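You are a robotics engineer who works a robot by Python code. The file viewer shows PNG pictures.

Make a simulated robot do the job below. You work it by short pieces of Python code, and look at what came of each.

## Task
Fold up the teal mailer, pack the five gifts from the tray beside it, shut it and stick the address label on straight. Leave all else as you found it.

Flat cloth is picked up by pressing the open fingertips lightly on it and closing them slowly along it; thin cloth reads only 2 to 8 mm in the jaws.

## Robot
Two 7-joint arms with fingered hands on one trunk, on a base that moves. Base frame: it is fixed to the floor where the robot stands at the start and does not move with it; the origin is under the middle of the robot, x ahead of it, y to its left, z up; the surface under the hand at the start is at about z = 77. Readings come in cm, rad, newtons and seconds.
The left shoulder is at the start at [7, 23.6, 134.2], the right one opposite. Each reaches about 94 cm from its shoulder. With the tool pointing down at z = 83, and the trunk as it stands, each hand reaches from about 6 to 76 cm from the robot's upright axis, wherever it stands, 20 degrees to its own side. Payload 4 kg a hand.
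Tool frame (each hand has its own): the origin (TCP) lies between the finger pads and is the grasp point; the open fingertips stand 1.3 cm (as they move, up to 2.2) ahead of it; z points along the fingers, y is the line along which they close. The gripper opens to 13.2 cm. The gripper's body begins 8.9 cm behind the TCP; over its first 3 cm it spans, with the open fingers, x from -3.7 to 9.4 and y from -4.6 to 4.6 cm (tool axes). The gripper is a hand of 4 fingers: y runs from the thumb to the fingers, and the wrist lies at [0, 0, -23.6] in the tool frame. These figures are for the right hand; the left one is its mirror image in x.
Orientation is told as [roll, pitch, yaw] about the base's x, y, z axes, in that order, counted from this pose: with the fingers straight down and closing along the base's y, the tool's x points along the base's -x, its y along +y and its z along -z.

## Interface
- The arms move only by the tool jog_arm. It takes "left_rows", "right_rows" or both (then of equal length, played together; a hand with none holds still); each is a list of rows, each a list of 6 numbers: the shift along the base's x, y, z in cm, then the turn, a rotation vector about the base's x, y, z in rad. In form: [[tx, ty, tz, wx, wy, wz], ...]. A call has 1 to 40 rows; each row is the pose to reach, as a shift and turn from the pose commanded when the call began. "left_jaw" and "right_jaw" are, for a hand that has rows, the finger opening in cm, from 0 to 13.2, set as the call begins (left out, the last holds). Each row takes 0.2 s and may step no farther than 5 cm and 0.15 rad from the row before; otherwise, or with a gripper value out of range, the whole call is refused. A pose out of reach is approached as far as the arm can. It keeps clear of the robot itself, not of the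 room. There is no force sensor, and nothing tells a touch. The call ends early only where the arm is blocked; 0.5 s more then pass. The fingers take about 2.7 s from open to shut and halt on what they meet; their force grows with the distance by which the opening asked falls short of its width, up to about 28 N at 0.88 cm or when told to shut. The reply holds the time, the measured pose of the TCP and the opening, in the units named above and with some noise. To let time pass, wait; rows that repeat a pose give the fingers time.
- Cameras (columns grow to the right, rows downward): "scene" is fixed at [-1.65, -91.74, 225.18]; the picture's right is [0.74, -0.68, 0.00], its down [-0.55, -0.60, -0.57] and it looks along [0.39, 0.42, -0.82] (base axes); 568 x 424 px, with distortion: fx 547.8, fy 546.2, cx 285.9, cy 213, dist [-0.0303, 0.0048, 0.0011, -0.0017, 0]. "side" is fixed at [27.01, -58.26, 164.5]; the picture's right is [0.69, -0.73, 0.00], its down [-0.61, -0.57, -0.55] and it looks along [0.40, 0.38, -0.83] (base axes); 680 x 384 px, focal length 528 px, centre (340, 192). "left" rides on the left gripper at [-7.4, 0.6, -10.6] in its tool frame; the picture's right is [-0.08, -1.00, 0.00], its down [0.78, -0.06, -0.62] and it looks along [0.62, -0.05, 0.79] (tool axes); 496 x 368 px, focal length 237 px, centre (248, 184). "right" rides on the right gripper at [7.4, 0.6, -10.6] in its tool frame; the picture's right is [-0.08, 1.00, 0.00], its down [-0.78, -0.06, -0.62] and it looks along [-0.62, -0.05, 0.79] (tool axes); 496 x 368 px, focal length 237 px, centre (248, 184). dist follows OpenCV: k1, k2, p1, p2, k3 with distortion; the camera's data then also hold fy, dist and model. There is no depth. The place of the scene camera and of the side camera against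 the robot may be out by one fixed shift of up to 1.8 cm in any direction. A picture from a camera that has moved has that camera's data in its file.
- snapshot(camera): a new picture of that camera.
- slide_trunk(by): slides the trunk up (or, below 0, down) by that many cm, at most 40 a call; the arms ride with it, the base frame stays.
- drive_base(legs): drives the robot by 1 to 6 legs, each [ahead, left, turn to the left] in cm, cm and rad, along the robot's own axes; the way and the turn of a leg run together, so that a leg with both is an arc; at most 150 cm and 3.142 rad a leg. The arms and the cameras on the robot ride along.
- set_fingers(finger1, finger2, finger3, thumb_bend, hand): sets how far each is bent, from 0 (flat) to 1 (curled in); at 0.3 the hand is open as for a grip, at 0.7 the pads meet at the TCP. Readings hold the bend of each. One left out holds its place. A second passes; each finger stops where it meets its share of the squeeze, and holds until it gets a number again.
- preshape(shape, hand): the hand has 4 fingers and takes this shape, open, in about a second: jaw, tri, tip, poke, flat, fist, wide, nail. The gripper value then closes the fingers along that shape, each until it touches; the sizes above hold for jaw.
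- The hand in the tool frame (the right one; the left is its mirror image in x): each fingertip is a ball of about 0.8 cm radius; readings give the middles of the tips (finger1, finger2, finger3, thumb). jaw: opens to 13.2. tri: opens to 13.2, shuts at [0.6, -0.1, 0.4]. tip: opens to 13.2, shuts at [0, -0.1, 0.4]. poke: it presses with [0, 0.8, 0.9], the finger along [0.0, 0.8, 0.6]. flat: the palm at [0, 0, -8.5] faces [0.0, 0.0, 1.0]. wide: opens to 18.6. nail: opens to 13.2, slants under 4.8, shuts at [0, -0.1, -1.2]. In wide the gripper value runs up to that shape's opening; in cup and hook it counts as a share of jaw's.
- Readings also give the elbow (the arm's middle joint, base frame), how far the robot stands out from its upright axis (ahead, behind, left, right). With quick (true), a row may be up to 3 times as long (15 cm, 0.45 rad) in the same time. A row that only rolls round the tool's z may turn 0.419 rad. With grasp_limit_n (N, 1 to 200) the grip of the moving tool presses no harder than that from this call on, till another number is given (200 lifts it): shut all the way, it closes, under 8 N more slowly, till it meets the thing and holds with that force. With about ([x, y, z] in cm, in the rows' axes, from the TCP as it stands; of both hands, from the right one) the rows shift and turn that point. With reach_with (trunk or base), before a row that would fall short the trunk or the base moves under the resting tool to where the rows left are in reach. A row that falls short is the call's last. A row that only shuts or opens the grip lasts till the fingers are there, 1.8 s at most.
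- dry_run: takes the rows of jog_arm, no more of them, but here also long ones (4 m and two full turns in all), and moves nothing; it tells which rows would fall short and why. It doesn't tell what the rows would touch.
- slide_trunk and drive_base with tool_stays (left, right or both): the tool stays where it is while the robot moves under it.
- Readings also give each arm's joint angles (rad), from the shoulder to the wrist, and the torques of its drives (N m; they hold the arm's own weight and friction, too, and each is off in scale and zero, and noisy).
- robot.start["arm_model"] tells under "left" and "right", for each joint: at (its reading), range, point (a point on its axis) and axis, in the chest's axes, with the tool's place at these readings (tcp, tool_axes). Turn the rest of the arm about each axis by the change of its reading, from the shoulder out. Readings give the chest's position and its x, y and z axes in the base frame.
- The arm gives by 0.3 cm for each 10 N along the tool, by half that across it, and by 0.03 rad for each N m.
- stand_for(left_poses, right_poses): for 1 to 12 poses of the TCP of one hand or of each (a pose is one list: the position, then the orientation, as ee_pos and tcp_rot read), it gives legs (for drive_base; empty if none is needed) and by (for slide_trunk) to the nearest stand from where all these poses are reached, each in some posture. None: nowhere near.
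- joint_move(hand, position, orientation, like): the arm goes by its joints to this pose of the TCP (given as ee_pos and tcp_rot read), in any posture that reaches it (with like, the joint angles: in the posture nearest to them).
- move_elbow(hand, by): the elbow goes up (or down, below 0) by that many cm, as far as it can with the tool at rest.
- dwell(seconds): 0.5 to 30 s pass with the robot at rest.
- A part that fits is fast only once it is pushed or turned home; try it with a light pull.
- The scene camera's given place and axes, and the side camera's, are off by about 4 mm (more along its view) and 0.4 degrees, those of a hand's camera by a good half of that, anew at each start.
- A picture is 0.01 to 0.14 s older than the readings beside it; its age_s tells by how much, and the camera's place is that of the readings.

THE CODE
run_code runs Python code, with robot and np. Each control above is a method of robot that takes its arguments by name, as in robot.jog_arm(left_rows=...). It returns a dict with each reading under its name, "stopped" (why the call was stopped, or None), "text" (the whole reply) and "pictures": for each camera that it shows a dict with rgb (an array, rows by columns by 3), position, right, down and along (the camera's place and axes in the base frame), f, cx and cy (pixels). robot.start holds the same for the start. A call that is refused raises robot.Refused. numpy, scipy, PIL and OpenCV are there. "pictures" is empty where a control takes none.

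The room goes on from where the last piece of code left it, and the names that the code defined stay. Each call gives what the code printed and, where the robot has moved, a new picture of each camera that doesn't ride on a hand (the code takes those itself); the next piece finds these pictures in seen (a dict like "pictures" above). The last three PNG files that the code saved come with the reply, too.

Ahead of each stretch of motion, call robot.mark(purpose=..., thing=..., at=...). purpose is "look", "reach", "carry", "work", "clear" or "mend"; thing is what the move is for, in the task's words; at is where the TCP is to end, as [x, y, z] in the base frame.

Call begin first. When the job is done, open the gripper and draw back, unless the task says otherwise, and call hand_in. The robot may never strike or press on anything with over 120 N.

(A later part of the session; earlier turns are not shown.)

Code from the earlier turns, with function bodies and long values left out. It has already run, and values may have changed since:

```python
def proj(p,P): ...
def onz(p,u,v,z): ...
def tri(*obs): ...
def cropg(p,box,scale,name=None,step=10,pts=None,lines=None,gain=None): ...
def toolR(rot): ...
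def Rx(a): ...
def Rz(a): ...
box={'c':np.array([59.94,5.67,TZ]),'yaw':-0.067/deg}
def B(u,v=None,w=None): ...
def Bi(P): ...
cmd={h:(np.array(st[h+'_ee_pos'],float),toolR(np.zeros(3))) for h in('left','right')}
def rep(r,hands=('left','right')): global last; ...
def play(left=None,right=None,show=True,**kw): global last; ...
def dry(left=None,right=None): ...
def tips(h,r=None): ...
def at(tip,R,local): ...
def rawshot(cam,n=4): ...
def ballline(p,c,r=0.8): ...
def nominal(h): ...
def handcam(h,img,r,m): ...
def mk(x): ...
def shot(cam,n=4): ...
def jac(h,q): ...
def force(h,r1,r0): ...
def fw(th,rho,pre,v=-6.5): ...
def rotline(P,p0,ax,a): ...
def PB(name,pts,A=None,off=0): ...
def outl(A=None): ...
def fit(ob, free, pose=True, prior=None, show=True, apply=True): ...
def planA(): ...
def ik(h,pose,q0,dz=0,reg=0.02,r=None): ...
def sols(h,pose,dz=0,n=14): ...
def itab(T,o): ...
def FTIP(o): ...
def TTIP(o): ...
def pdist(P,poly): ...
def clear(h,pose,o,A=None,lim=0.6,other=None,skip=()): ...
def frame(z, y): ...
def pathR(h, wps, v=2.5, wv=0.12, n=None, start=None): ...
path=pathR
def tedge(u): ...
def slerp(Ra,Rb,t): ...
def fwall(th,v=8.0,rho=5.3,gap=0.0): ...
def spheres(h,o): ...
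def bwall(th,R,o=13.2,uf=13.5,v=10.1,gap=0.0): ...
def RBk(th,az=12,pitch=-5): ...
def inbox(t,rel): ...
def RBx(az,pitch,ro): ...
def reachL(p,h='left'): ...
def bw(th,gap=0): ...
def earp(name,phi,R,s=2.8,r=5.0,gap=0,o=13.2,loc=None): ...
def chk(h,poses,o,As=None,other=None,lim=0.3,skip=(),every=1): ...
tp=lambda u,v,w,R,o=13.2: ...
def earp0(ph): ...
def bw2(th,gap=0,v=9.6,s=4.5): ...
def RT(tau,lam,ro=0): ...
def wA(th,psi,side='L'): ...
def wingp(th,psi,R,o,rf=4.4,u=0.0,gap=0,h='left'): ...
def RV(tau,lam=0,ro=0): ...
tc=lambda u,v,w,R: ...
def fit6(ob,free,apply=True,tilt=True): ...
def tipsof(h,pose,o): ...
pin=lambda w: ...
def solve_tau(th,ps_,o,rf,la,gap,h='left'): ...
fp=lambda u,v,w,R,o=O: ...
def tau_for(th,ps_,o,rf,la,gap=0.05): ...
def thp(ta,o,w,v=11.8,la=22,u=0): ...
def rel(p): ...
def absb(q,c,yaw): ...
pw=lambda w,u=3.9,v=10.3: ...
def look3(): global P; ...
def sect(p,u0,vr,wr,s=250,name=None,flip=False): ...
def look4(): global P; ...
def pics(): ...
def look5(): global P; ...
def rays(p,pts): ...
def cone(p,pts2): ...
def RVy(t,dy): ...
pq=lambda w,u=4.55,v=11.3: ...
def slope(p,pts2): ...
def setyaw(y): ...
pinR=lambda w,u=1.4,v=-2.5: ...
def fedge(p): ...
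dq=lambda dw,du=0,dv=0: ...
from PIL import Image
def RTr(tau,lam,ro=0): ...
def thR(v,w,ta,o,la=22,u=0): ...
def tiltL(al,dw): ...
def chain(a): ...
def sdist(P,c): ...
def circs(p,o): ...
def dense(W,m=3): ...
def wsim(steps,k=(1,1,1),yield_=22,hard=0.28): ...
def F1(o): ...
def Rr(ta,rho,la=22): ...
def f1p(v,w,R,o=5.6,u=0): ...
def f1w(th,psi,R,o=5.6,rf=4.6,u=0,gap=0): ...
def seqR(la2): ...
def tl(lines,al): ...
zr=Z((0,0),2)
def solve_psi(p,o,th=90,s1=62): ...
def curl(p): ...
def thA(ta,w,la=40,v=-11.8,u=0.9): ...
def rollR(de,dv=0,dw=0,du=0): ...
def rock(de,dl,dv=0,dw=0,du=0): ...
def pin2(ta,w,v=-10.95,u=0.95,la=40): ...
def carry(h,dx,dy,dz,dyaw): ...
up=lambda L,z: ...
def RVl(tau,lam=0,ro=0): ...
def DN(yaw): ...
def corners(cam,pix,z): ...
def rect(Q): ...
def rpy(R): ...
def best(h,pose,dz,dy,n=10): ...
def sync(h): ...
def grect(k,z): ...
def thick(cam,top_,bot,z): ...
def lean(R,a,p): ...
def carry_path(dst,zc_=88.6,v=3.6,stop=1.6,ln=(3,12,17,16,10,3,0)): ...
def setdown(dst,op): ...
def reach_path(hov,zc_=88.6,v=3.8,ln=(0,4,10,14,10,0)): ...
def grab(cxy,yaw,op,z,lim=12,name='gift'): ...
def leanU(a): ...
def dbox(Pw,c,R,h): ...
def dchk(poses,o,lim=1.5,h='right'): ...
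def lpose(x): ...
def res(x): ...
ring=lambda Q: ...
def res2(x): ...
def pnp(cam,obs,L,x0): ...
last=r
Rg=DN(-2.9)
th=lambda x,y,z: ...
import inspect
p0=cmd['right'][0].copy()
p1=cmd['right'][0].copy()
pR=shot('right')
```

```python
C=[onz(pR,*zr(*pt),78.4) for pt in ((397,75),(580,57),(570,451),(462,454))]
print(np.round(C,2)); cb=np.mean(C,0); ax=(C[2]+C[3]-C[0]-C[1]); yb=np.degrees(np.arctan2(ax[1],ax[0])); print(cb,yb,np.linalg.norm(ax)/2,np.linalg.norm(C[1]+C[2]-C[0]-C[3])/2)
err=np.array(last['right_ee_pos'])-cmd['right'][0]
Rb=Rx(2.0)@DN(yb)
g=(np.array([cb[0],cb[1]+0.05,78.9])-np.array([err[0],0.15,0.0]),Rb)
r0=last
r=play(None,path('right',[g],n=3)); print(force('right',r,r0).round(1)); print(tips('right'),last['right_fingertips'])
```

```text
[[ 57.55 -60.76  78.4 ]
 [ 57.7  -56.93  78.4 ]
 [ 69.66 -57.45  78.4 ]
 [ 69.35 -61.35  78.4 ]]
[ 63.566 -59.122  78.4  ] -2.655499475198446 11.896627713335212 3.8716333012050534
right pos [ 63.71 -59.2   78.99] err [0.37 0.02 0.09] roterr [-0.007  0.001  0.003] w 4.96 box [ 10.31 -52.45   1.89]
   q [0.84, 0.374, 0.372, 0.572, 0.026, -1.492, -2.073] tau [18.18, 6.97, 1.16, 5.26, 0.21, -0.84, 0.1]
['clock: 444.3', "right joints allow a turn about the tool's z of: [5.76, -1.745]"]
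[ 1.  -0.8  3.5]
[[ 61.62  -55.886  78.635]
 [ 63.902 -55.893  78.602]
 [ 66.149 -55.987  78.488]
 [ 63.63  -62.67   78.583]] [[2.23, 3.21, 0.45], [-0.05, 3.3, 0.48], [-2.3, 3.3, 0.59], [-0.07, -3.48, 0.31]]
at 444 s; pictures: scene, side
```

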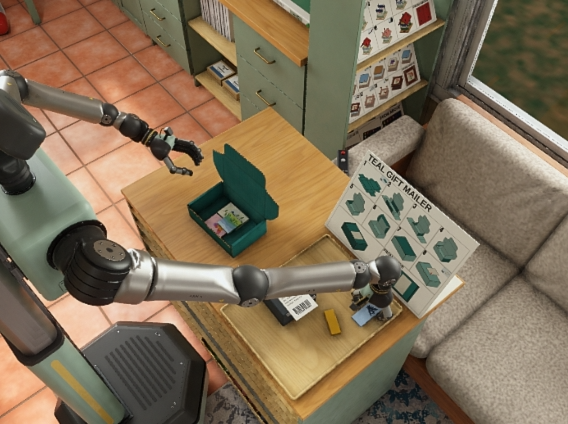

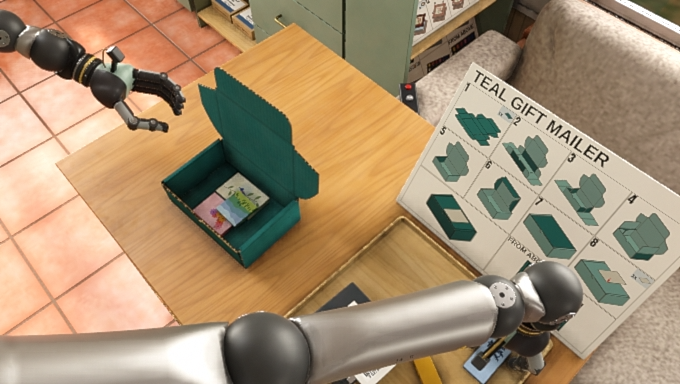

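```python
g=(cmd['right'][0]+[-0.05,0.1,-0.2],cmd['right'][1]); r0=last
r=play(None,[g],grasp_limit_n=8,show=False); print(force('right',r,r0).round(1)); print(tips('right'),last['right_fingertips'])
r=robot.set_fingers(finger1=0.61,finger2=0.61,finger3=0.61,thumb_bend=0.61,hand='right'); last=r
print(r['right_width'],r['right_bend'],r['right_fingertips']); print(tips('right'))
pR=shot('right'); Image.fromarray(pR['rgb']).resize((992,736),Image.BICUBIC).save('a.png')
```

```text
[-0.6 -1.2  2.4]
[[ 61.525 -55.944  78.515]
 [ 63.807 -55.954  78.496]
 [ 66.056 -56.05   78.395]
 [ 63.459 -62.736  78.419]] [[2.23, 3.21, 0.45], [-0.05, 3.3, 0.48], [-2.3, 3.3, 0.59], [0.0, -3.49, 0.38]]
4.61 [0.6, 0.6, 0.6, 0.57] [[2.3, 2.37, 0.47], [-0.04, 2.41, 0.49], [-2.29, 2.36, 0.53], [-0.04, -3.34, 0.42]]
[[ 61.401 -56.948  78.595]
 [ 63.74  -57.012  78.583]
 [ 65.986 -57.162  78.548]
 [ 63.482 -62.756  78.503]]
at 446 s; pictures: scene, side, a.png
```

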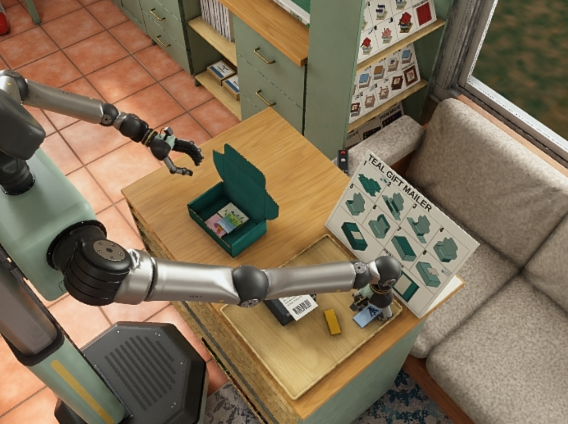

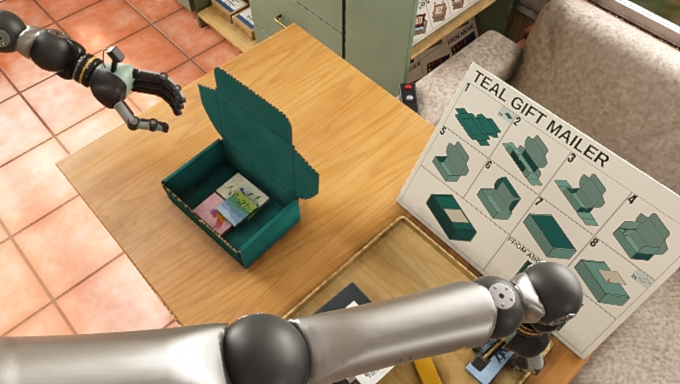

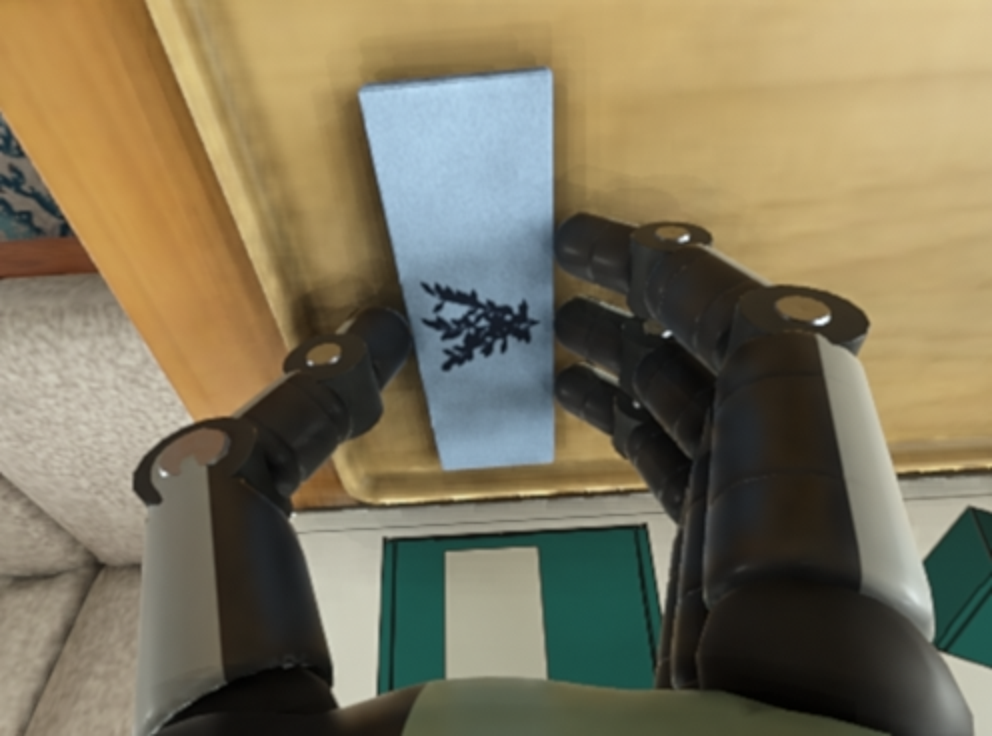

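```python
p,R=cmd['right']; tl=np.array(last['right_fingertips'][3]); tp=p+R@tl
R2=Rx(-1.0)@R; g=(tp-R2@tl+[0,0.1,0.03],R2)
r=play(None,[g],show=False)
r=robot.set_fingers(finger1=0.635,finger2=0.635,finger3=0.635,thumb_bend=0.62,hand='right'); last=r
print(r['right_width'],r['right_bend'],r['right_fingertips']); print(tips('right'))
pR=shot('right'); Image.fromarray(pR['rgb']).resize((992,736),Image.BICUBIC).save('a.png')
```

```text
4.34 [0.63, 0.63, 0.63, 0.56] [[2.32, 1.98, 0.52], [0.03, 2.01, 0.46], [-2.3, 1.93, 0.49], [-0.02, -3.4, 0.39]]
[[ 61.418 -56.888  78.521]
 [ 63.707 -56.957  78.586]
 [ 66.032 -57.137  78.56 ]
 [ 63.525 -62.365  78.613]]
at 447 s; pictures: scene, side, a.png
```

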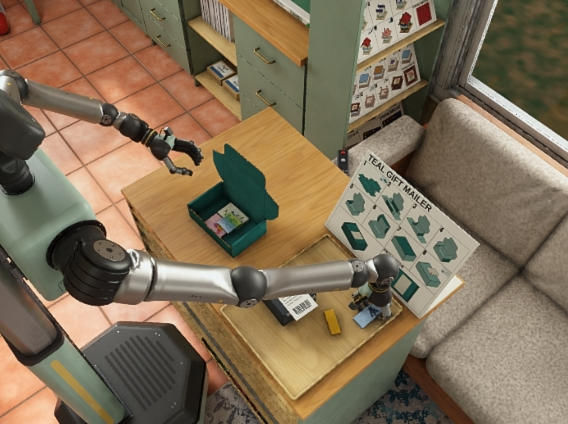

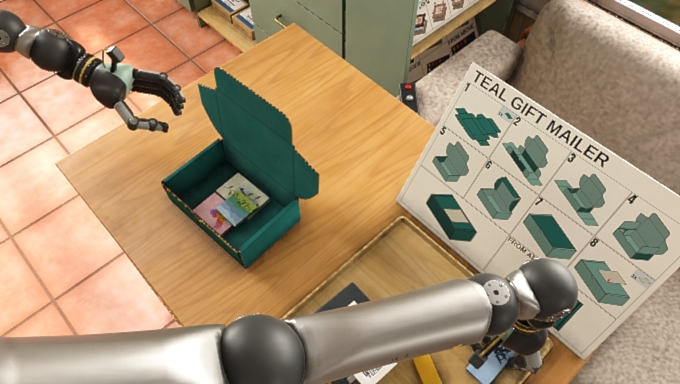

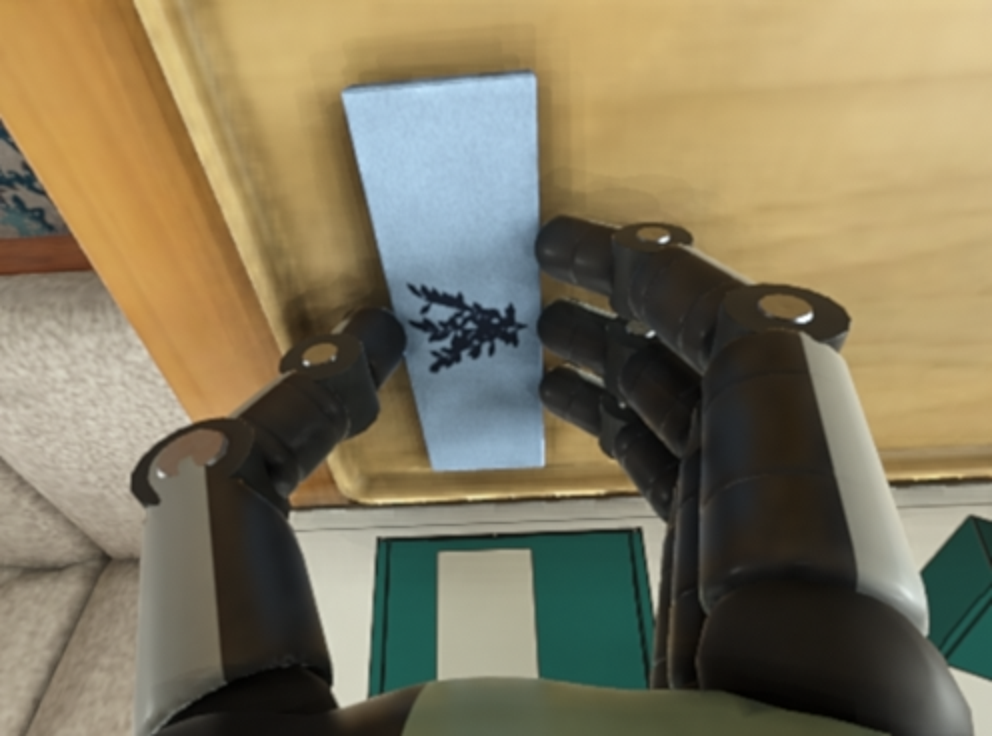

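```python
P=np.array(last['right_ee_pos']); Rm=toolR(last['right_tcp_rot']); print(P,P-cmd['right'][0])
C=[onz(pR,*zr(*pt),78.4) for pt in ((343,92),(534,73),(544,466),(433,471))]
cb=np.mean(C,0); ax=(C[2]+C[3]-C[0]-C[1]); yb=np.degrees(np.arctan2(ax[1],ax[0])); print(cb,yb)
gl=Rm.T@(np.r_[cb[:2],77.65]-P); print('gift bottom centre in tool',gl)
Rd=Rz(-90+box['yaw']-yb)@Rm if isinstance(box,dict) else None
print(box)
dst=at(B([-0.6,-1.4,2.05]),Rd,gl); print(dst[0],Bi(dst[0]))
cp=carry_path(dst,stop=1.0); print(len(cp))
dry(None,cp); dchk(cp,4.2,lim=3); chk('right',cp[-12:]+[dst],4.6,lim=1.0)
for i,(p,R) in enumerate(cp):
    G=np.array([p+R@(gl+[a,b,0]) for a in(-6,6) for b in(-2,2)])
    print(i,p.round(1),'low',G[:,2].min().round(1),'x',G[:,0].min().round(1),G[:,0].max().round(1),'y',G[:,1].min().round(1),G[:,1].max().round(1))
```

```text
[ 63.65 -58.97  79.03] [0.36  0.043 0.358]
[ 63.599 -59.689  78.4  ] -2.4479393796303204
gift bottom centre in tool [ 0.023 -0.731  1.374]
{'c': array([51.987, -7.047, 77.1  ]), 'yaw': 1.5487094770421983}
[52.145 -8.463 80.53 ] [ 0.12 -1.42  3.43]
21
every row is in reach
right fingertips at the last pose, as now bent (base frame): [[54.2, -6.0, 81.0], [54.2, -8.3, 81.0], [54.3, -10.6, 81.0], [48.9, -8.4, 81.0]]
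10 [ 57.8 -34.3  89. ] {'thtip/disp': 2.6}
0 [  5.8 -30.9  11.9] {}
1 [  5.1 -27.4  11.9] {}
2 [  4.5 -24.   11.9] {}
3 [  3.8 -20.5  11.8] {}
4 [  3.1 -16.9  11.7] {'f2mid/dR': 0.51, 'f2dist/dR': 0.42}
5 [  2.4 -13.4  11.5] {'f2mid/dR': 0.95, 'f2dist/dR': 0.88, 'f3mid/dR': 0.34, 'f3dist/dR': 0.28, 'f3tip/dR': 0.88}
6 [  1.8 -10.   11.2] {'f3mid/dR': 0.98, 'f3dist/dR': 0.93}
7 [ 1.2 -6.9 10.8] {}
8 [ 0.6 -4.  10.2] {}
9 [ 0.2 -1.7  7.5] {}
10 [ 0.1 -1.4  5.3] {}
11 [ 0.1 -1.4  4.4] {}
12 [ 0.1 -1.4  3.4] {'thmid/F': 0.88}
0 [ 63.3 -59.   79.5] low 78.0 x 57.2 69.3 y -62.0 -57.5
1 [ 63.3 -59.   81.8] low 80.1 x 57.2 69.4 y -62.0 -57.5
2 [ 63.2 -58.6  85.4] low 83.0 x 57.3 69.4 y -61.8 -57.1
3 [ 62.9 -57.2  87.5] low 84.6 x 57.0 69.1 y -60.8 -55.3
4 [ 62.3 -54.4  88.6] low 85.5 x 56.3 68.5 y -58.6 -51.8
5 [ 61.6 -51.5  88.7] low 85.7 x 55.6 67.8 y -56.2 -48.4
6 [ 60.9 -48.3  88.8] low 85.7 x 54.9 67.0 y -53.5 -44.7
7 [ 60.2 -44.9  88.9] low 85.8 x 54.2 66.0 y -50.4 -40.8
8 [ 59.4 -41.4  89. ] low 85.8 x 53.6 65.0 y -47.2 -36.7
9 [ 58.6 -37.8  89. ] low 85.9 x 53.0 64.0 y -43.9 -32.8
10 [ 57.8 -34.3  89. ] low 85.9 x 52.5 62.9 y -40.7 -29.0
11 [ 57.1 -30.9  89. ] low 86.0 x 52.0 61.8 y -37.4 -25.3
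12 [ 56.3 -27.4  88.9] low 86.1 x 51.5 60.6 y -34.0 -21.6
13 [ 55.5 -23.9  88.8] low 86.2 x 51.1 59.3 y -30.4 -17.8
14 [ 54.8 -20.4  88.6] low 86.3 x 50.8 58.0 y -26.9 -14.2
15 [ 54.  -17.   88.3] low 86.3 x 50.5 56.8 y -23.4 -10.8
16 [ 53.3 -13.9  87.9] low 85.9 x 50.1 55.6 y -20.1 -7.7
17 [ 52.7 -11.1  87.3] low 85.2 x 49.8 54.6 y -17.1 -4.9
18 [52.2 -8.7 84.6] low 82.9 x 49.4 53.7 y -14.7 -2.6
19 [52.1 -8.5 82.4] low 80.9 x 49.3 53.6 y -14.5 -2.4
20 [52.1 -8.5 81.5] low 80.1 x 49.3 53.6 y -14.5 -2.4
at 447 s; pictures: scene, side
```

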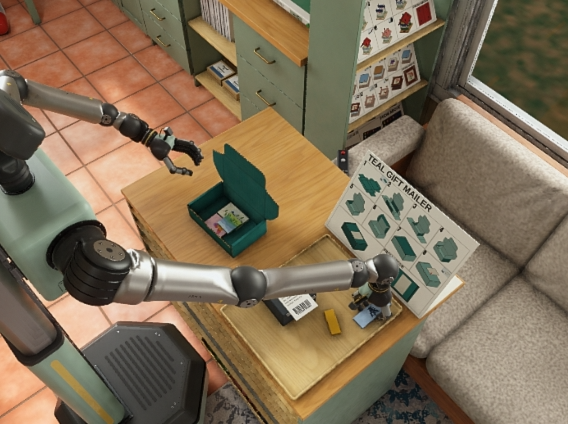

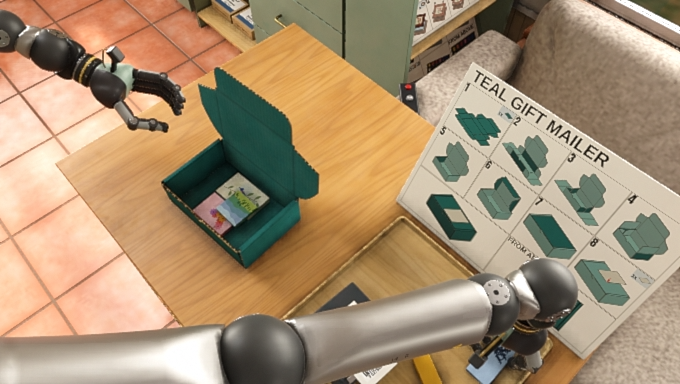

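```python
def carry2(dst,via,stop=1.0,v=3.4):
    p0,R0_=cmd['right']
    wp=[(p0+[0,0,2.2],R0_,2)]+[(np.array(p,float),slerp(R0_,dst[1],s),a) for p,s,a in via]+[(np.r_[dst[0][:2]+[0,-0.2],84.4],dst[1],3),(dst[0]+[0,0,stop],dst[1],0)]
    return path('right',[(p,lean(R,a,p)) for p,R,a in wp],v=v,wv=0.125)
dst=at(B([-0.7,-1.4,2.05]),Rd,gl)
cp=carry2(dst,[((62.9,-58.3,86.5),0.02,10),((61.3,-53.8,89.3),0.15,15),((57,-39,89.8),0.58,15),((53.0,-25,89.4),0.9,13),((52.0,-12.2,87.8),0.99,9)])
print(len(cp)); dry(None,cp); dchk(cp,4.2,lim=2); chk('right',cp[-12:]+[dst],4.6,lim=1.2)
for i,(p,R) in enumerate(cp):
    G=np.array([p+R@(gl+[a,b,0]) for a in(-6,6) for b in(-2,2)])
    print(i,p.round(1),'low',G[:,2].min().round(1),'x',G[:,0].min().round(1),G[:,0].max().round(1),'y',G[:,1].min().round(1),G[:,1].max().round(1))
```

```text
23
every row is in reach
right fingertips at the last pose, as now bent (base frame): [[54.1, -6.0, 81.0], [54.1, -8.3, 81.0], [54.2, -10.6, 81.0], [48.8, -8.4, 81.0]]
0 [  3.2 -28.8  12.7] {}
1 [  2.3 -25.7  12.6] {}
2 [  1.4 -22.6  12.5] {}
3 [  0.7 -19.4  12.4] {}
4 [  0.4 -16.2  12.2] {}
5 [  0.1 -12.9  12. ] {}
6 [-0.1 -9.5 11.6] {}
7 [-0.1 -6.5 11. ] {}
8 [-0.1 -3.6  9.9] {}
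9 [ 0.  -1.6  7.3] {}
10 [ 0.  -1.4  5.2] {}
11 [ 0.  -1.4  4.4] {}
12 [ 0.  -1.4  3.4] {'thmid/F': 0.79, 'f1mid/lid': 1.18, 'f2mid/lid': 1.18, 'f3mid/lid': 1.18}
0 [ 63.3 -59.   79.4] low 77.9 x 57.2 69.3 y -62.0 -57.5
1 [ 63.3 -59.   81.6] low 80.0 x 57.2 69.4 y -62.0 -57.5
2 [ 63.1 -58.6  85. ] low 82.9 x 57.1 69.2 y -61.8 -57.1
3 [ 62.6 -57.7  87.4] low 84.9 x 56.7 68.9 y -61.0 -55.9
4 [ 61.7 -54.9  89.1] low 86.2 x 55.7 67.9 y -58.9 -52.5
5 [ 60.8 -52.2  89.4] low 86.5 x 54.7 67.0 y -56.8 -49.2
6 [ 60.  -49.6  89.6] low 86.7 x 53.9 66.1 y -54.8 -46.0
7 [ 59.3 -47.   89.7] low 86.7 x 53.2 65.1 y -52.6 -42.8
8 [ 58.5 -44.3  89.7] low 86.7 x 52.7 64.1 y -50.3 -39.6
9 [ 57.7 -41.6  89.8] low 86.8 x 52.2 62.9 y -47.8 -36.4
10 [ 56.9 -38.7  89.8] low 86.8 x 51.7 61.7 y -45.2 -33.3
11 [ 56.  -35.8  89.8] low 86.9 x 51.1 60.3 y -42.4 -30.0
12 [ 54.9 -32.7  89.7] low 87.0 x 50.6 58.7 y -39.3 -26.7
13 [ 54.  -29.6  89.6] low 87.2 x 50.1 57.1 y -36.1 -23.4
14 [ 53.2 -26.4  89.5] low 87.3 x 49.8 55.9 y -32.8 -20.2
15 [ 52.8 -23.2  89.3] low 87.3 x 49.6 55.2 y -29.5 -17.1
16 [ 52.4 -19.9  89.1] low 87.1 x 49.4 54.6 y -26.1 -13.7
17 [ 52.2 -16.6  88.7] low 86.7 x 49.3 54.1 y -22.7 -10.4
18 [ 52.  -13.5  88.1] low 86.1 x 49.2 53.8 y -19.5 -7.4
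19 [ 52.  -10.7  87. ] low 85.0 x 49.3 53.7 y -16.7 -4.6
20 [52.  -8.7 84.4] low 82.8 x 49.2 53.6 y -14.7 -2.6
21 [52.  -8.5 82.3] low 80.9 x 49.2 53.5 y -14.5 -2.4
22 [52.  -8.5 81.5] low 80.1 x 49.2 53.5 y -14.5 -2.4
at 447 s; pictures: scene, side
```

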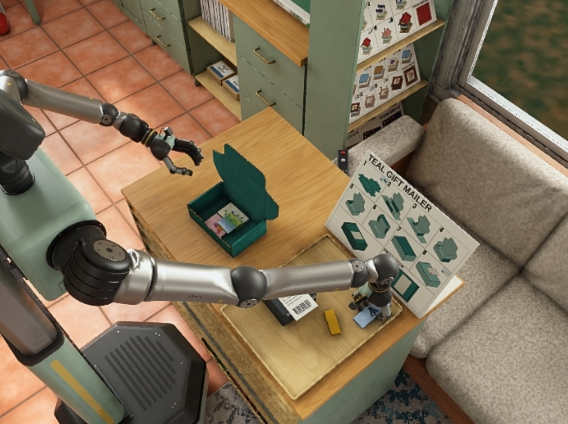

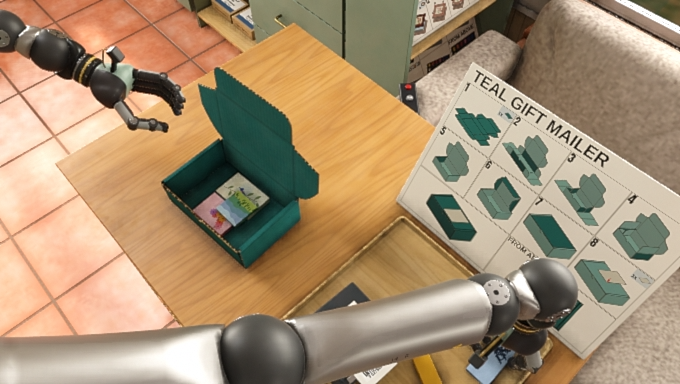

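```python
robot.mark(purpose='carry',thing='blue gift into the mailer',at=[float(x) for x in dst[0]])
p0,R0_=cmd['right']
r=play(None,[cp[0],(0.5*(cp[0][0]+cp[1][0]),slerp(cp[0][1],cp[1][1],0.5)),cp[1]])
print(r['right_width'],r['right_bend'],r['right_fingertips'])
pR=shot('right'); Image.fromarray(pR['rgb']).resize((992,736),Image.BICUBIC).save('a.png')
```

```text
right pos [ 63.5  -58.9   81.59] err [ 0.22  0.1  -0.02] roterr [0.003 0.002 0.003] w 3.7 box [ 10.11 -52.15   4.49]
   q [0.738, 0.333, 0.394, 0.827, 0.028, -1.593, -2.068] tau [19.91, 7.21, 1.33, 6.84, 0.16, -0.5, -0.03]
['clock: 449.2', "right joints allow a turn about the tool's z of: [6.109, -2.094]"]
3.7 [0.63, 0.63, 0.63, 0.59] [[2.32, 1.98, 0.52], [0.05, 2.01, 0.5], [-2.22, 2.04, 0.5], [0.02, -2.78, 0.46]]
at 449 s; pictures: scene, side, a.png
```

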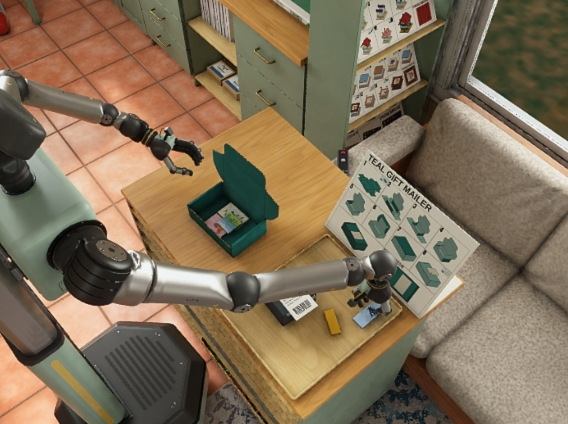

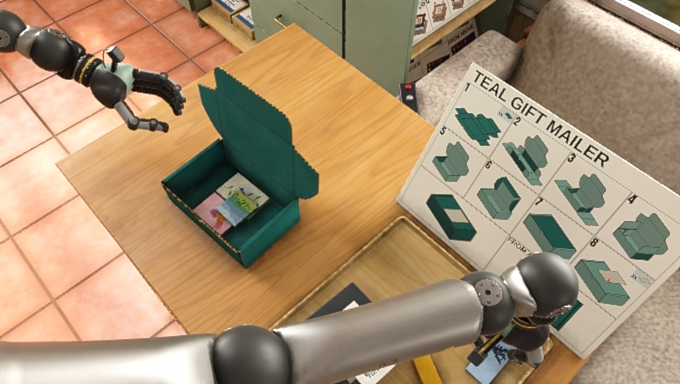

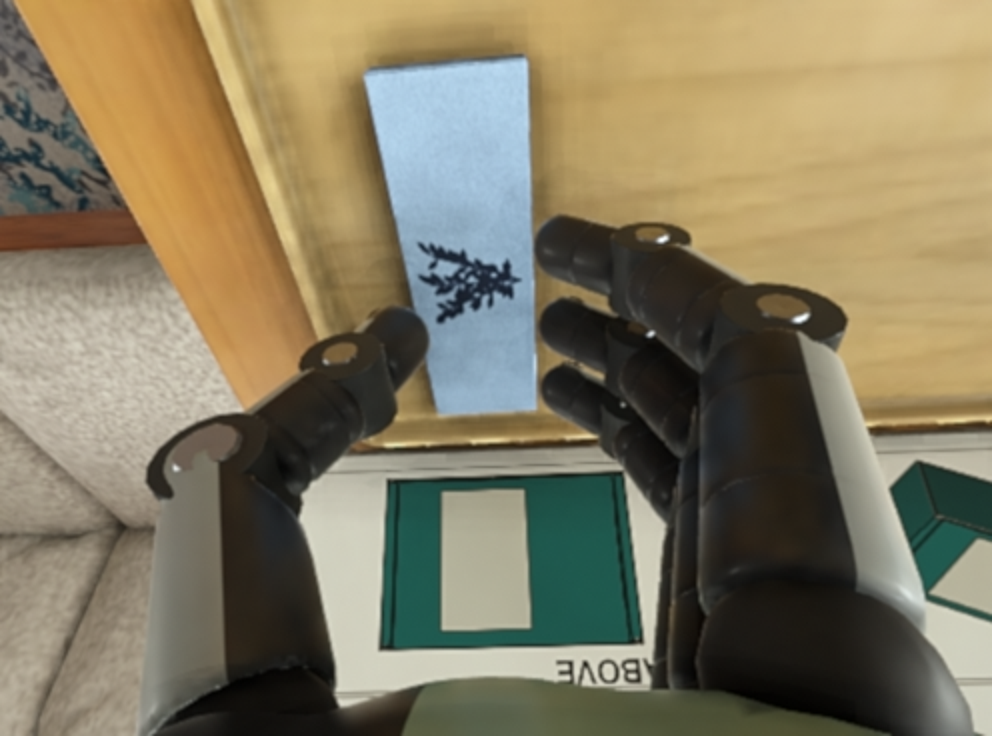

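```python
C=[onz(pR,*zr(*pt),78.4) for pt in ((364,74),(527,57),(536,412),(438,415))]
cb=np.mean(C,0); ax=(C[2]+C[3]-C[0]-C[1]); yb=np.degrees(np.arctan2(ax[1],ax[0])); print(np.round(C,2),cb,yb)
robot.mark(purpose='mend',thing='blue gift, grip anew with the nails',at=[float(cb[0]),float(cb[1]),78.5])
r=robot.preshape(shape='nail',hand='right'); last=r
print(r['right_width'],r['right_fingertips'])
r=play(None,[(np.array([cb[0]-0.2,cb[1]-0.05,80.6]),DN(yb))]*1,right_jaw=4.8,show=False)
print(r['right_width'],r['right_fingertips'])
if abs(r['right_width']-4.8)>0.4:
    r=play(None,[cmd['right']],right_jaw=4.8,show=False); print(r['right_width'],r['right_fingertips'])
rep(r,['right'])
pR=shot('right'); Image.fromarray(pR['rgb']).resize((992,736),Image.BICUBIC).save('a.png')
```

```text
[[ 57.47 -61.39  78.4 ]
 [ 57.59 -57.44  78.4 ]
 [ 69.67 -58.01  78.4 ]
 [ 69.36 -61.96  78.4 ]] [ 63.523 -59.697  78.4  ] -2.7259804893535926
13.16 [[2.33, 9.46, -0.57], [0.04, 7.21, 0.57], [-2.3, 9.42, -0.62], [0.0, -7.21, 0.52]]
10.33 [[2.29, 10.34, -1.15], [-0.05, 5.52, 0.48], [-2.3, 10.27, -1.2], [-0.06, -6.01, 0.37]]
5.72 [[2.29, 10.34, -1.15], [0.02, 3.15, -0.99], [-2.3, 10.27, -1.2], [0.01, -4.14, -0.19]]
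right pos [ 63.39 -59.62  80.65] err [0.07 0.13 0.05] roterr [ 0.003 -0.     0.006] w 5.72 box [  9.98 -52.86   3.55]
   q [0.799, 0.367, 0.365, 0.684, 0.019, -1.552, -2.061] tau [20.79, 7.42, 1.25, 6.47, 0.24, -0.46, -0.01]
['clock: 451.8', "right joints allow a turn about the tool's z of: [5.934, -1.92]"]
at 452 s; pictures: scene, side, a.png
```

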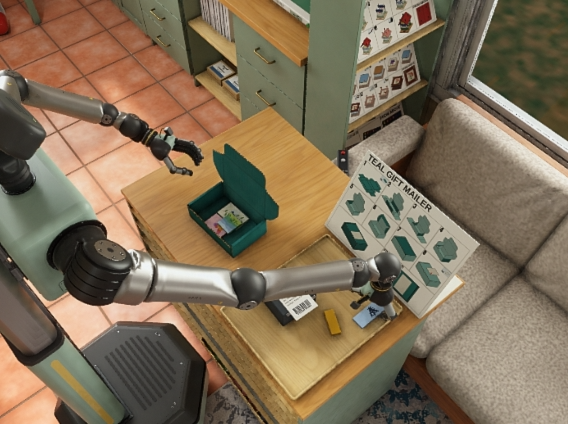

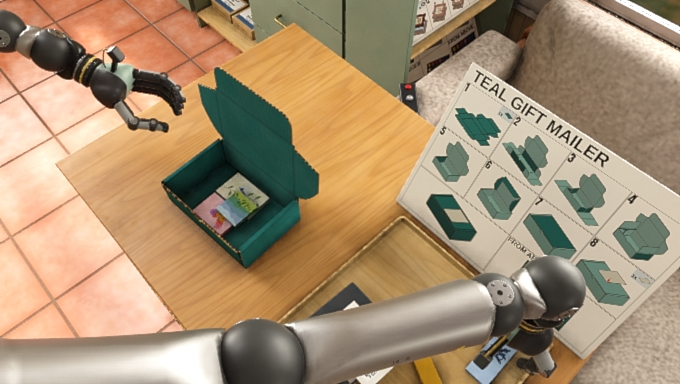

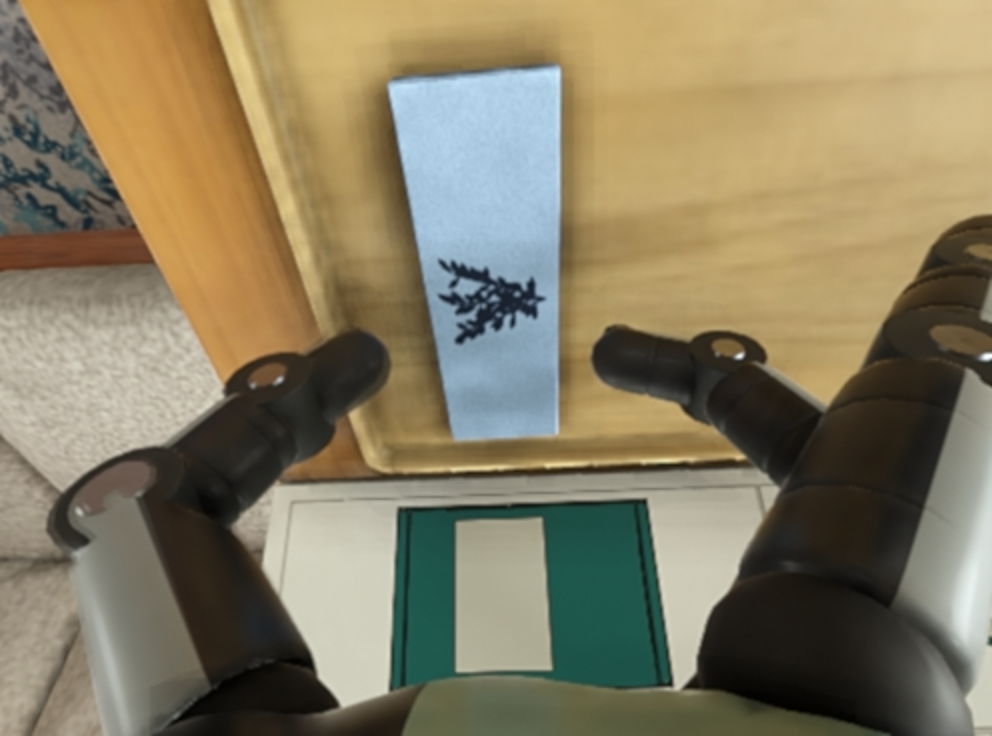

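```python
g=(np.array([cb[0]-0.15,cb[1]-0.02,78.1]),DN(yb)); r0=last
r=play(None,path('right',[g],n=4)); print(force('right',r,r0).round(1)); print(r['right_width'],r['right_fingertips']); print(tips('right'))
pR=shot('right'); Image.fromarray(pR['rgb']).resize((992,736),Image.BICUBIC).save('a.png')
```

```text
right pos [ 63.49 -59.57  78.08] err [ 0.12  0.15 -0.02] roterr [ 0.003 -0.002  0.006] w 4.9 box [ 10.08 -52.81   0.98]
   q [0.822, 0.375, 0.356, 0.572, 0.009, -1.464, -2.051] tau [20.7, 7.27, 1.66, 6.98, 0.32, -0.55, 0.03]
['clock: 453.9', "right joints allow a turn about the tool's z of: [5.76, -1.745]"]
[ 0.3 -0.2 -0.5]
4.9 [[2.29, 10.34, -1.15], [0.01, 3.13, -1.14], [-2.3, 10.27, -1.2], [-0.01, -3.4, -1.2]]
[[ 61.634 -49.146  79.256]
 [ 63.609 -56.446  79.229]
 [ 66.217 -49.409  79.315]
 [ 63.355 -62.971  79.27 ]]
at 454 s; pictures: scene, side, a.png
```

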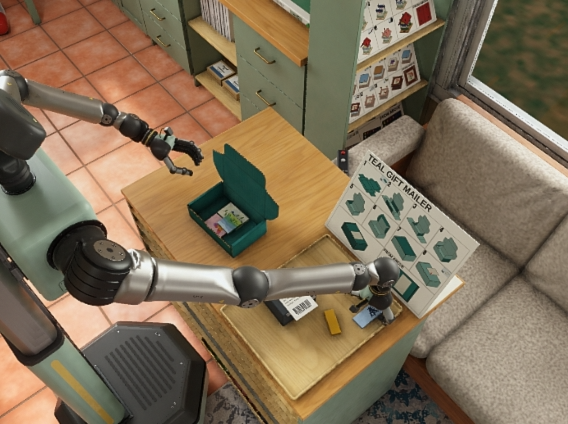

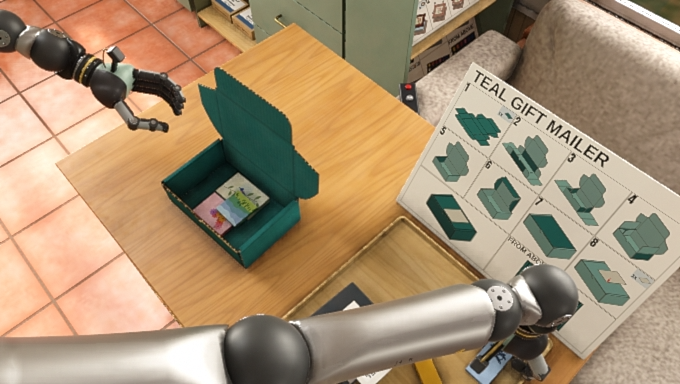

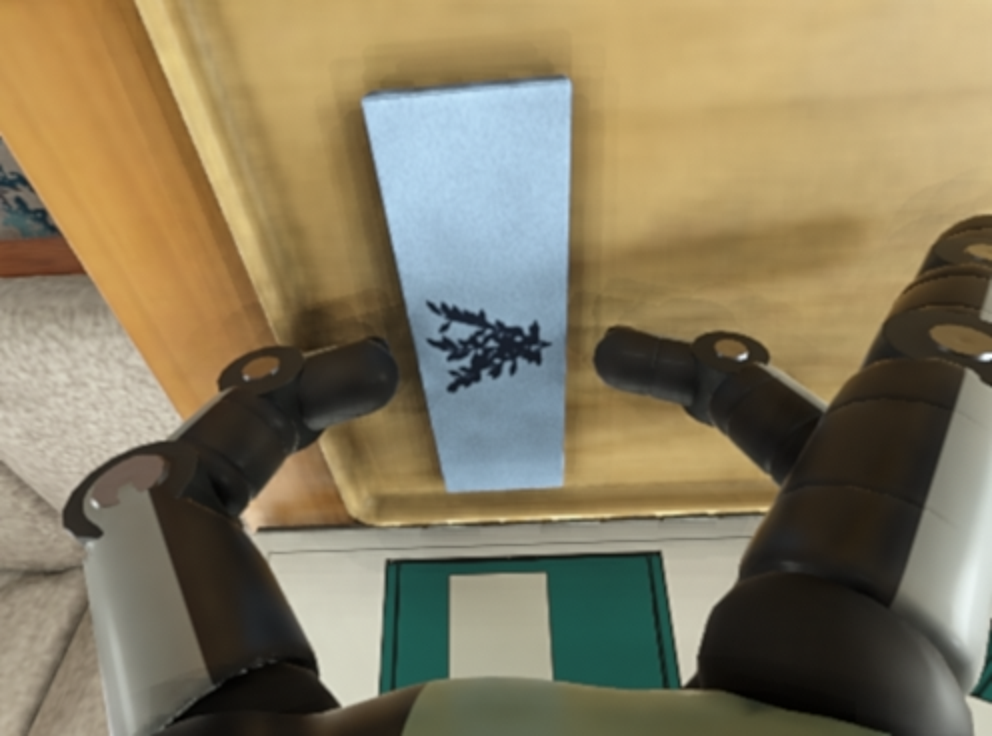

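```python
g=(cmd['right'][0]+[0,0,-0.75],cmd['right'][1]); r0=last
r=play(None,path('right',[g],n=2)); print(force('right',r,r0).round(1)); print(r['right_width'],r['right_fingertips']); print(tips('right'))
pR=shot('right'); Image.fromarray(pR['rgb']).resize((992,736),Image.BICUBIC).save('a.png')
```

```text
right pos [ 63.51 -59.53  77.46] err [0.14 0.19 0.11] roterr [-0.002 -0.003  0.005] w 4.9 box [ 10.1  -52.78   0.36]
   q [0.84, 0.38, 0.346, 0.522, 0.007, -1.428, -2.044] tau [19.35, 7.08, 1.36, 5.5, 0.27, -0.24, -0.03]
['clock: 454.5', "right joints allow a turn about the tool's z of: [5.585, -1.571]"]
[-1.   0.9  3.8]
4.9 [[2.29, 10.34, -1.15], [0.01, 3.13, -1.14], [-2.3, 10.27, -1.2], [-0.01, -3.4, -1.2]]
[[ 61.663 -49.099  78.582]
 [ 63.631 -56.4    78.594]
 [ 66.246 -49.366  78.646]
 [ 63.37  -62.925  78.667]]
at 455 s; pictures: scene, side, a.png
```

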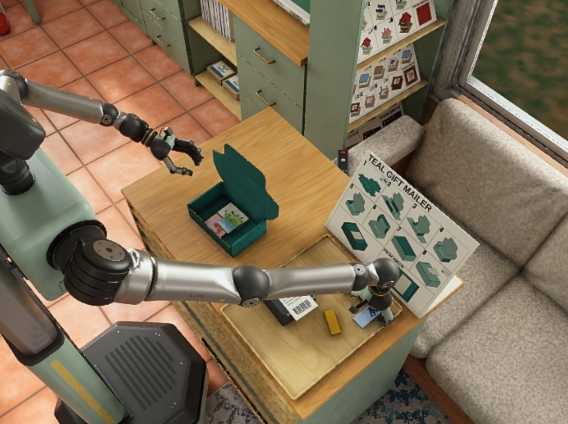

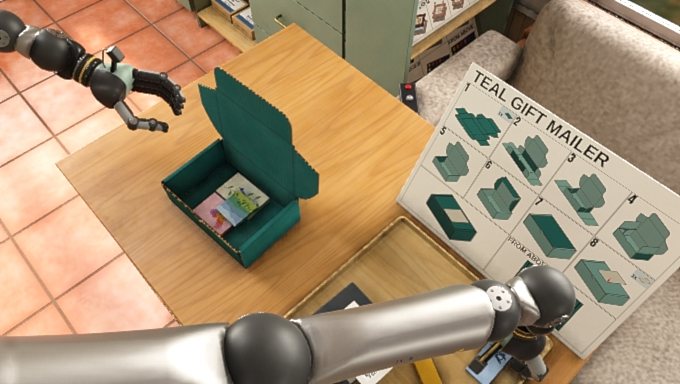

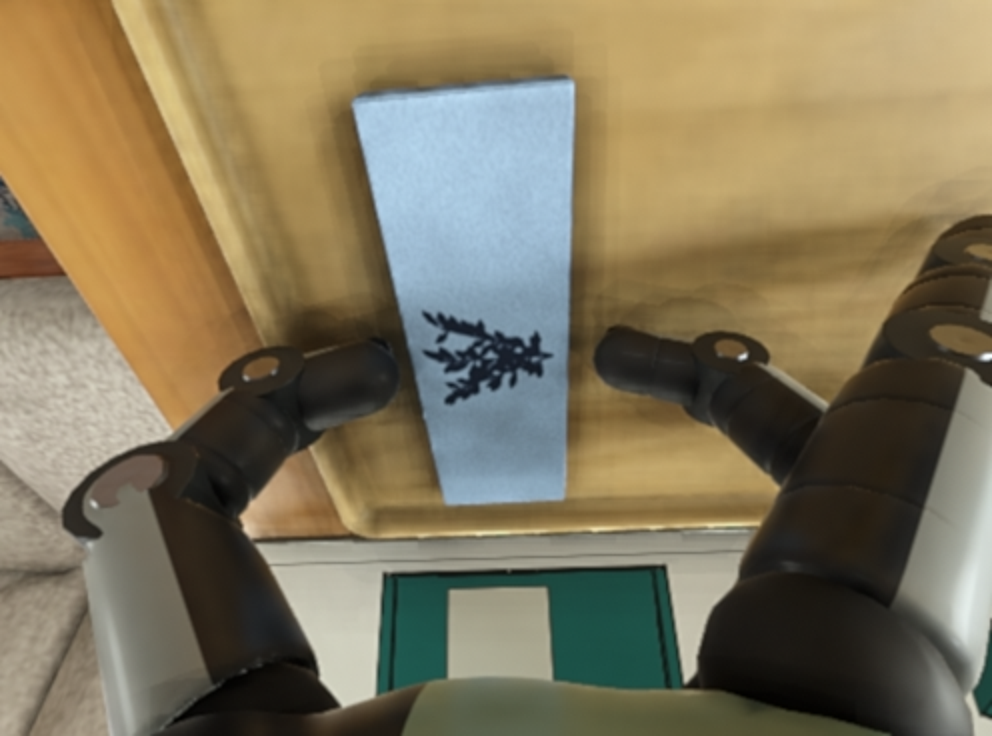

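```python
g=(cmd['right'][0]+[0,0,-0.1],cmd['right'][1]); r0=last
r=play(None,[g],show=False)
r=play(None,[g],right_jaw=0,grasp_limit_n=5); print(force('right',r,r0).round(1)); print(r['right_width'],r['right_fingertips']); print(tips('right'))
pR=shot('right'); Image.fromarray(pR['rgb']).resize((992,736),Image.BICUBIC).save('a.png')
```

```text
right pos [ 63.58 -59.78  77.46] err [ 0.21 -0.06  0.21] roterr [-0.007 -0.001 -0.   ] w 3.39 box [ 10.16 -53.03   0.36]
   q [0.85, 0.386, 0.337, 0.504, 0.009, -1.419, -2.039] tau [17.3, 5.78, 1.46, 3.82, 0.11, -0.52, -0.06]
['clock: 456.7', "right joints allow a turn about the tool's z of: [5.585, -1.571]"]
[ 0.7 -1.2  3.2]
3.39 [[2.33, 9.72, -0.77], [-0.07, 2.33, -1.15], [-2.33, 9.69, -0.73], [-0.03, -2.98, -1.36]]
[[ 61.719 -49.954  78.16 ]
 [ 63.761 -57.448  78.594]
 [ 66.372 -50.208  78.124]
 [ 63.466 -62.748  78.841]]
at 457 s; pictures: scene, side, a.png
```

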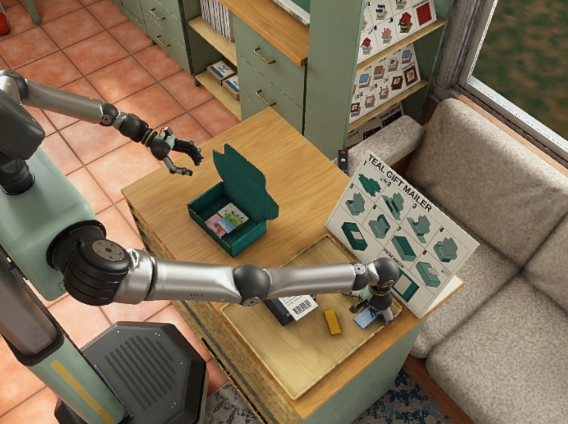

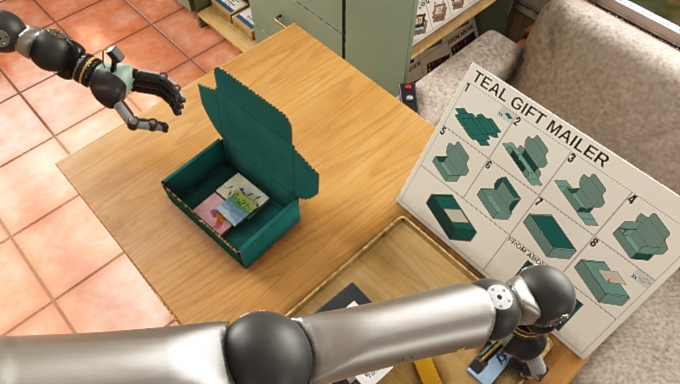

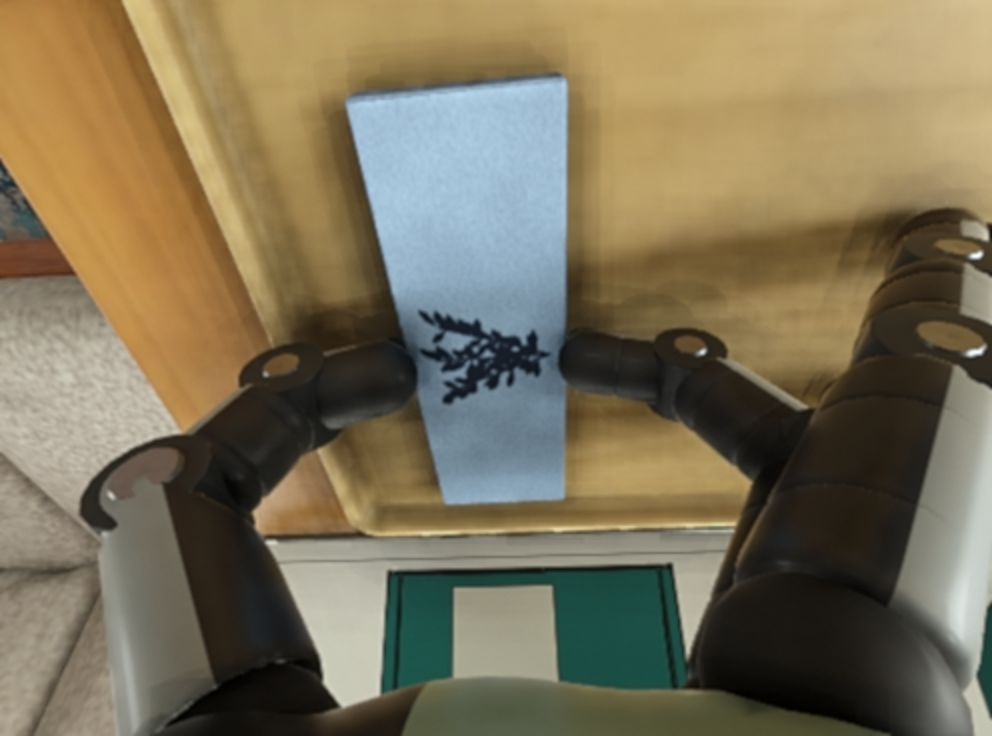

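```python
for z in (78.0,78.2,78.4,78.6):
    C=[onz(pR,*zr(*pt),z) for pt in ((347,101),(566,77),(564,499),(444,504))]
    print(z,np.round(np.mean(C,0),2),'L',round(np.linalg.norm(C[2]+C[3]-C[0]-C[1])/2,2),'W',round(np.linalg.norm(C[1]+C[2]-C[0]-C[3])/2,2),np.round(C[0],2),np.round(C[2],2))
cropg(pR,(110,130,390,240),4,'a.png',gain=0.6)
pS=shot('side'); cropg(pS,(440,290,580,384),8,'b.png',gain=0.7)
pC=shot('scene'); cropg(pC,(340,270,420,345),12,'c.png',gain=0.7);
```

```text
78.0 [ 63.73 -60.04  78.  ] L 12.33 W 4.08 [ 57.51 -61.8   78.  ] [ 69.98 -58.24  78.  ]
78.2 [ 63.58 -60.01  78.2 ] L 12.09 W 4.0 [ 57.48 -61.74  78.2 ] [ 69.71 -58.25  78.2 ]
78.4 [ 63.43 -59.99  78.4 ] L 11.84 W 3.92 [ 57.46 -61.68  78.4 ] [ 69.44 -58.26  78.4 ]
78.6 [ 63.28 -59.96  78.6 ] L 11.59 W 3.83 [ 57.44 -61.62  78.6 ] [ 69.16 -58.27  78.6 ]
at 457 s; pictures: a.png, b.png, c.png
```

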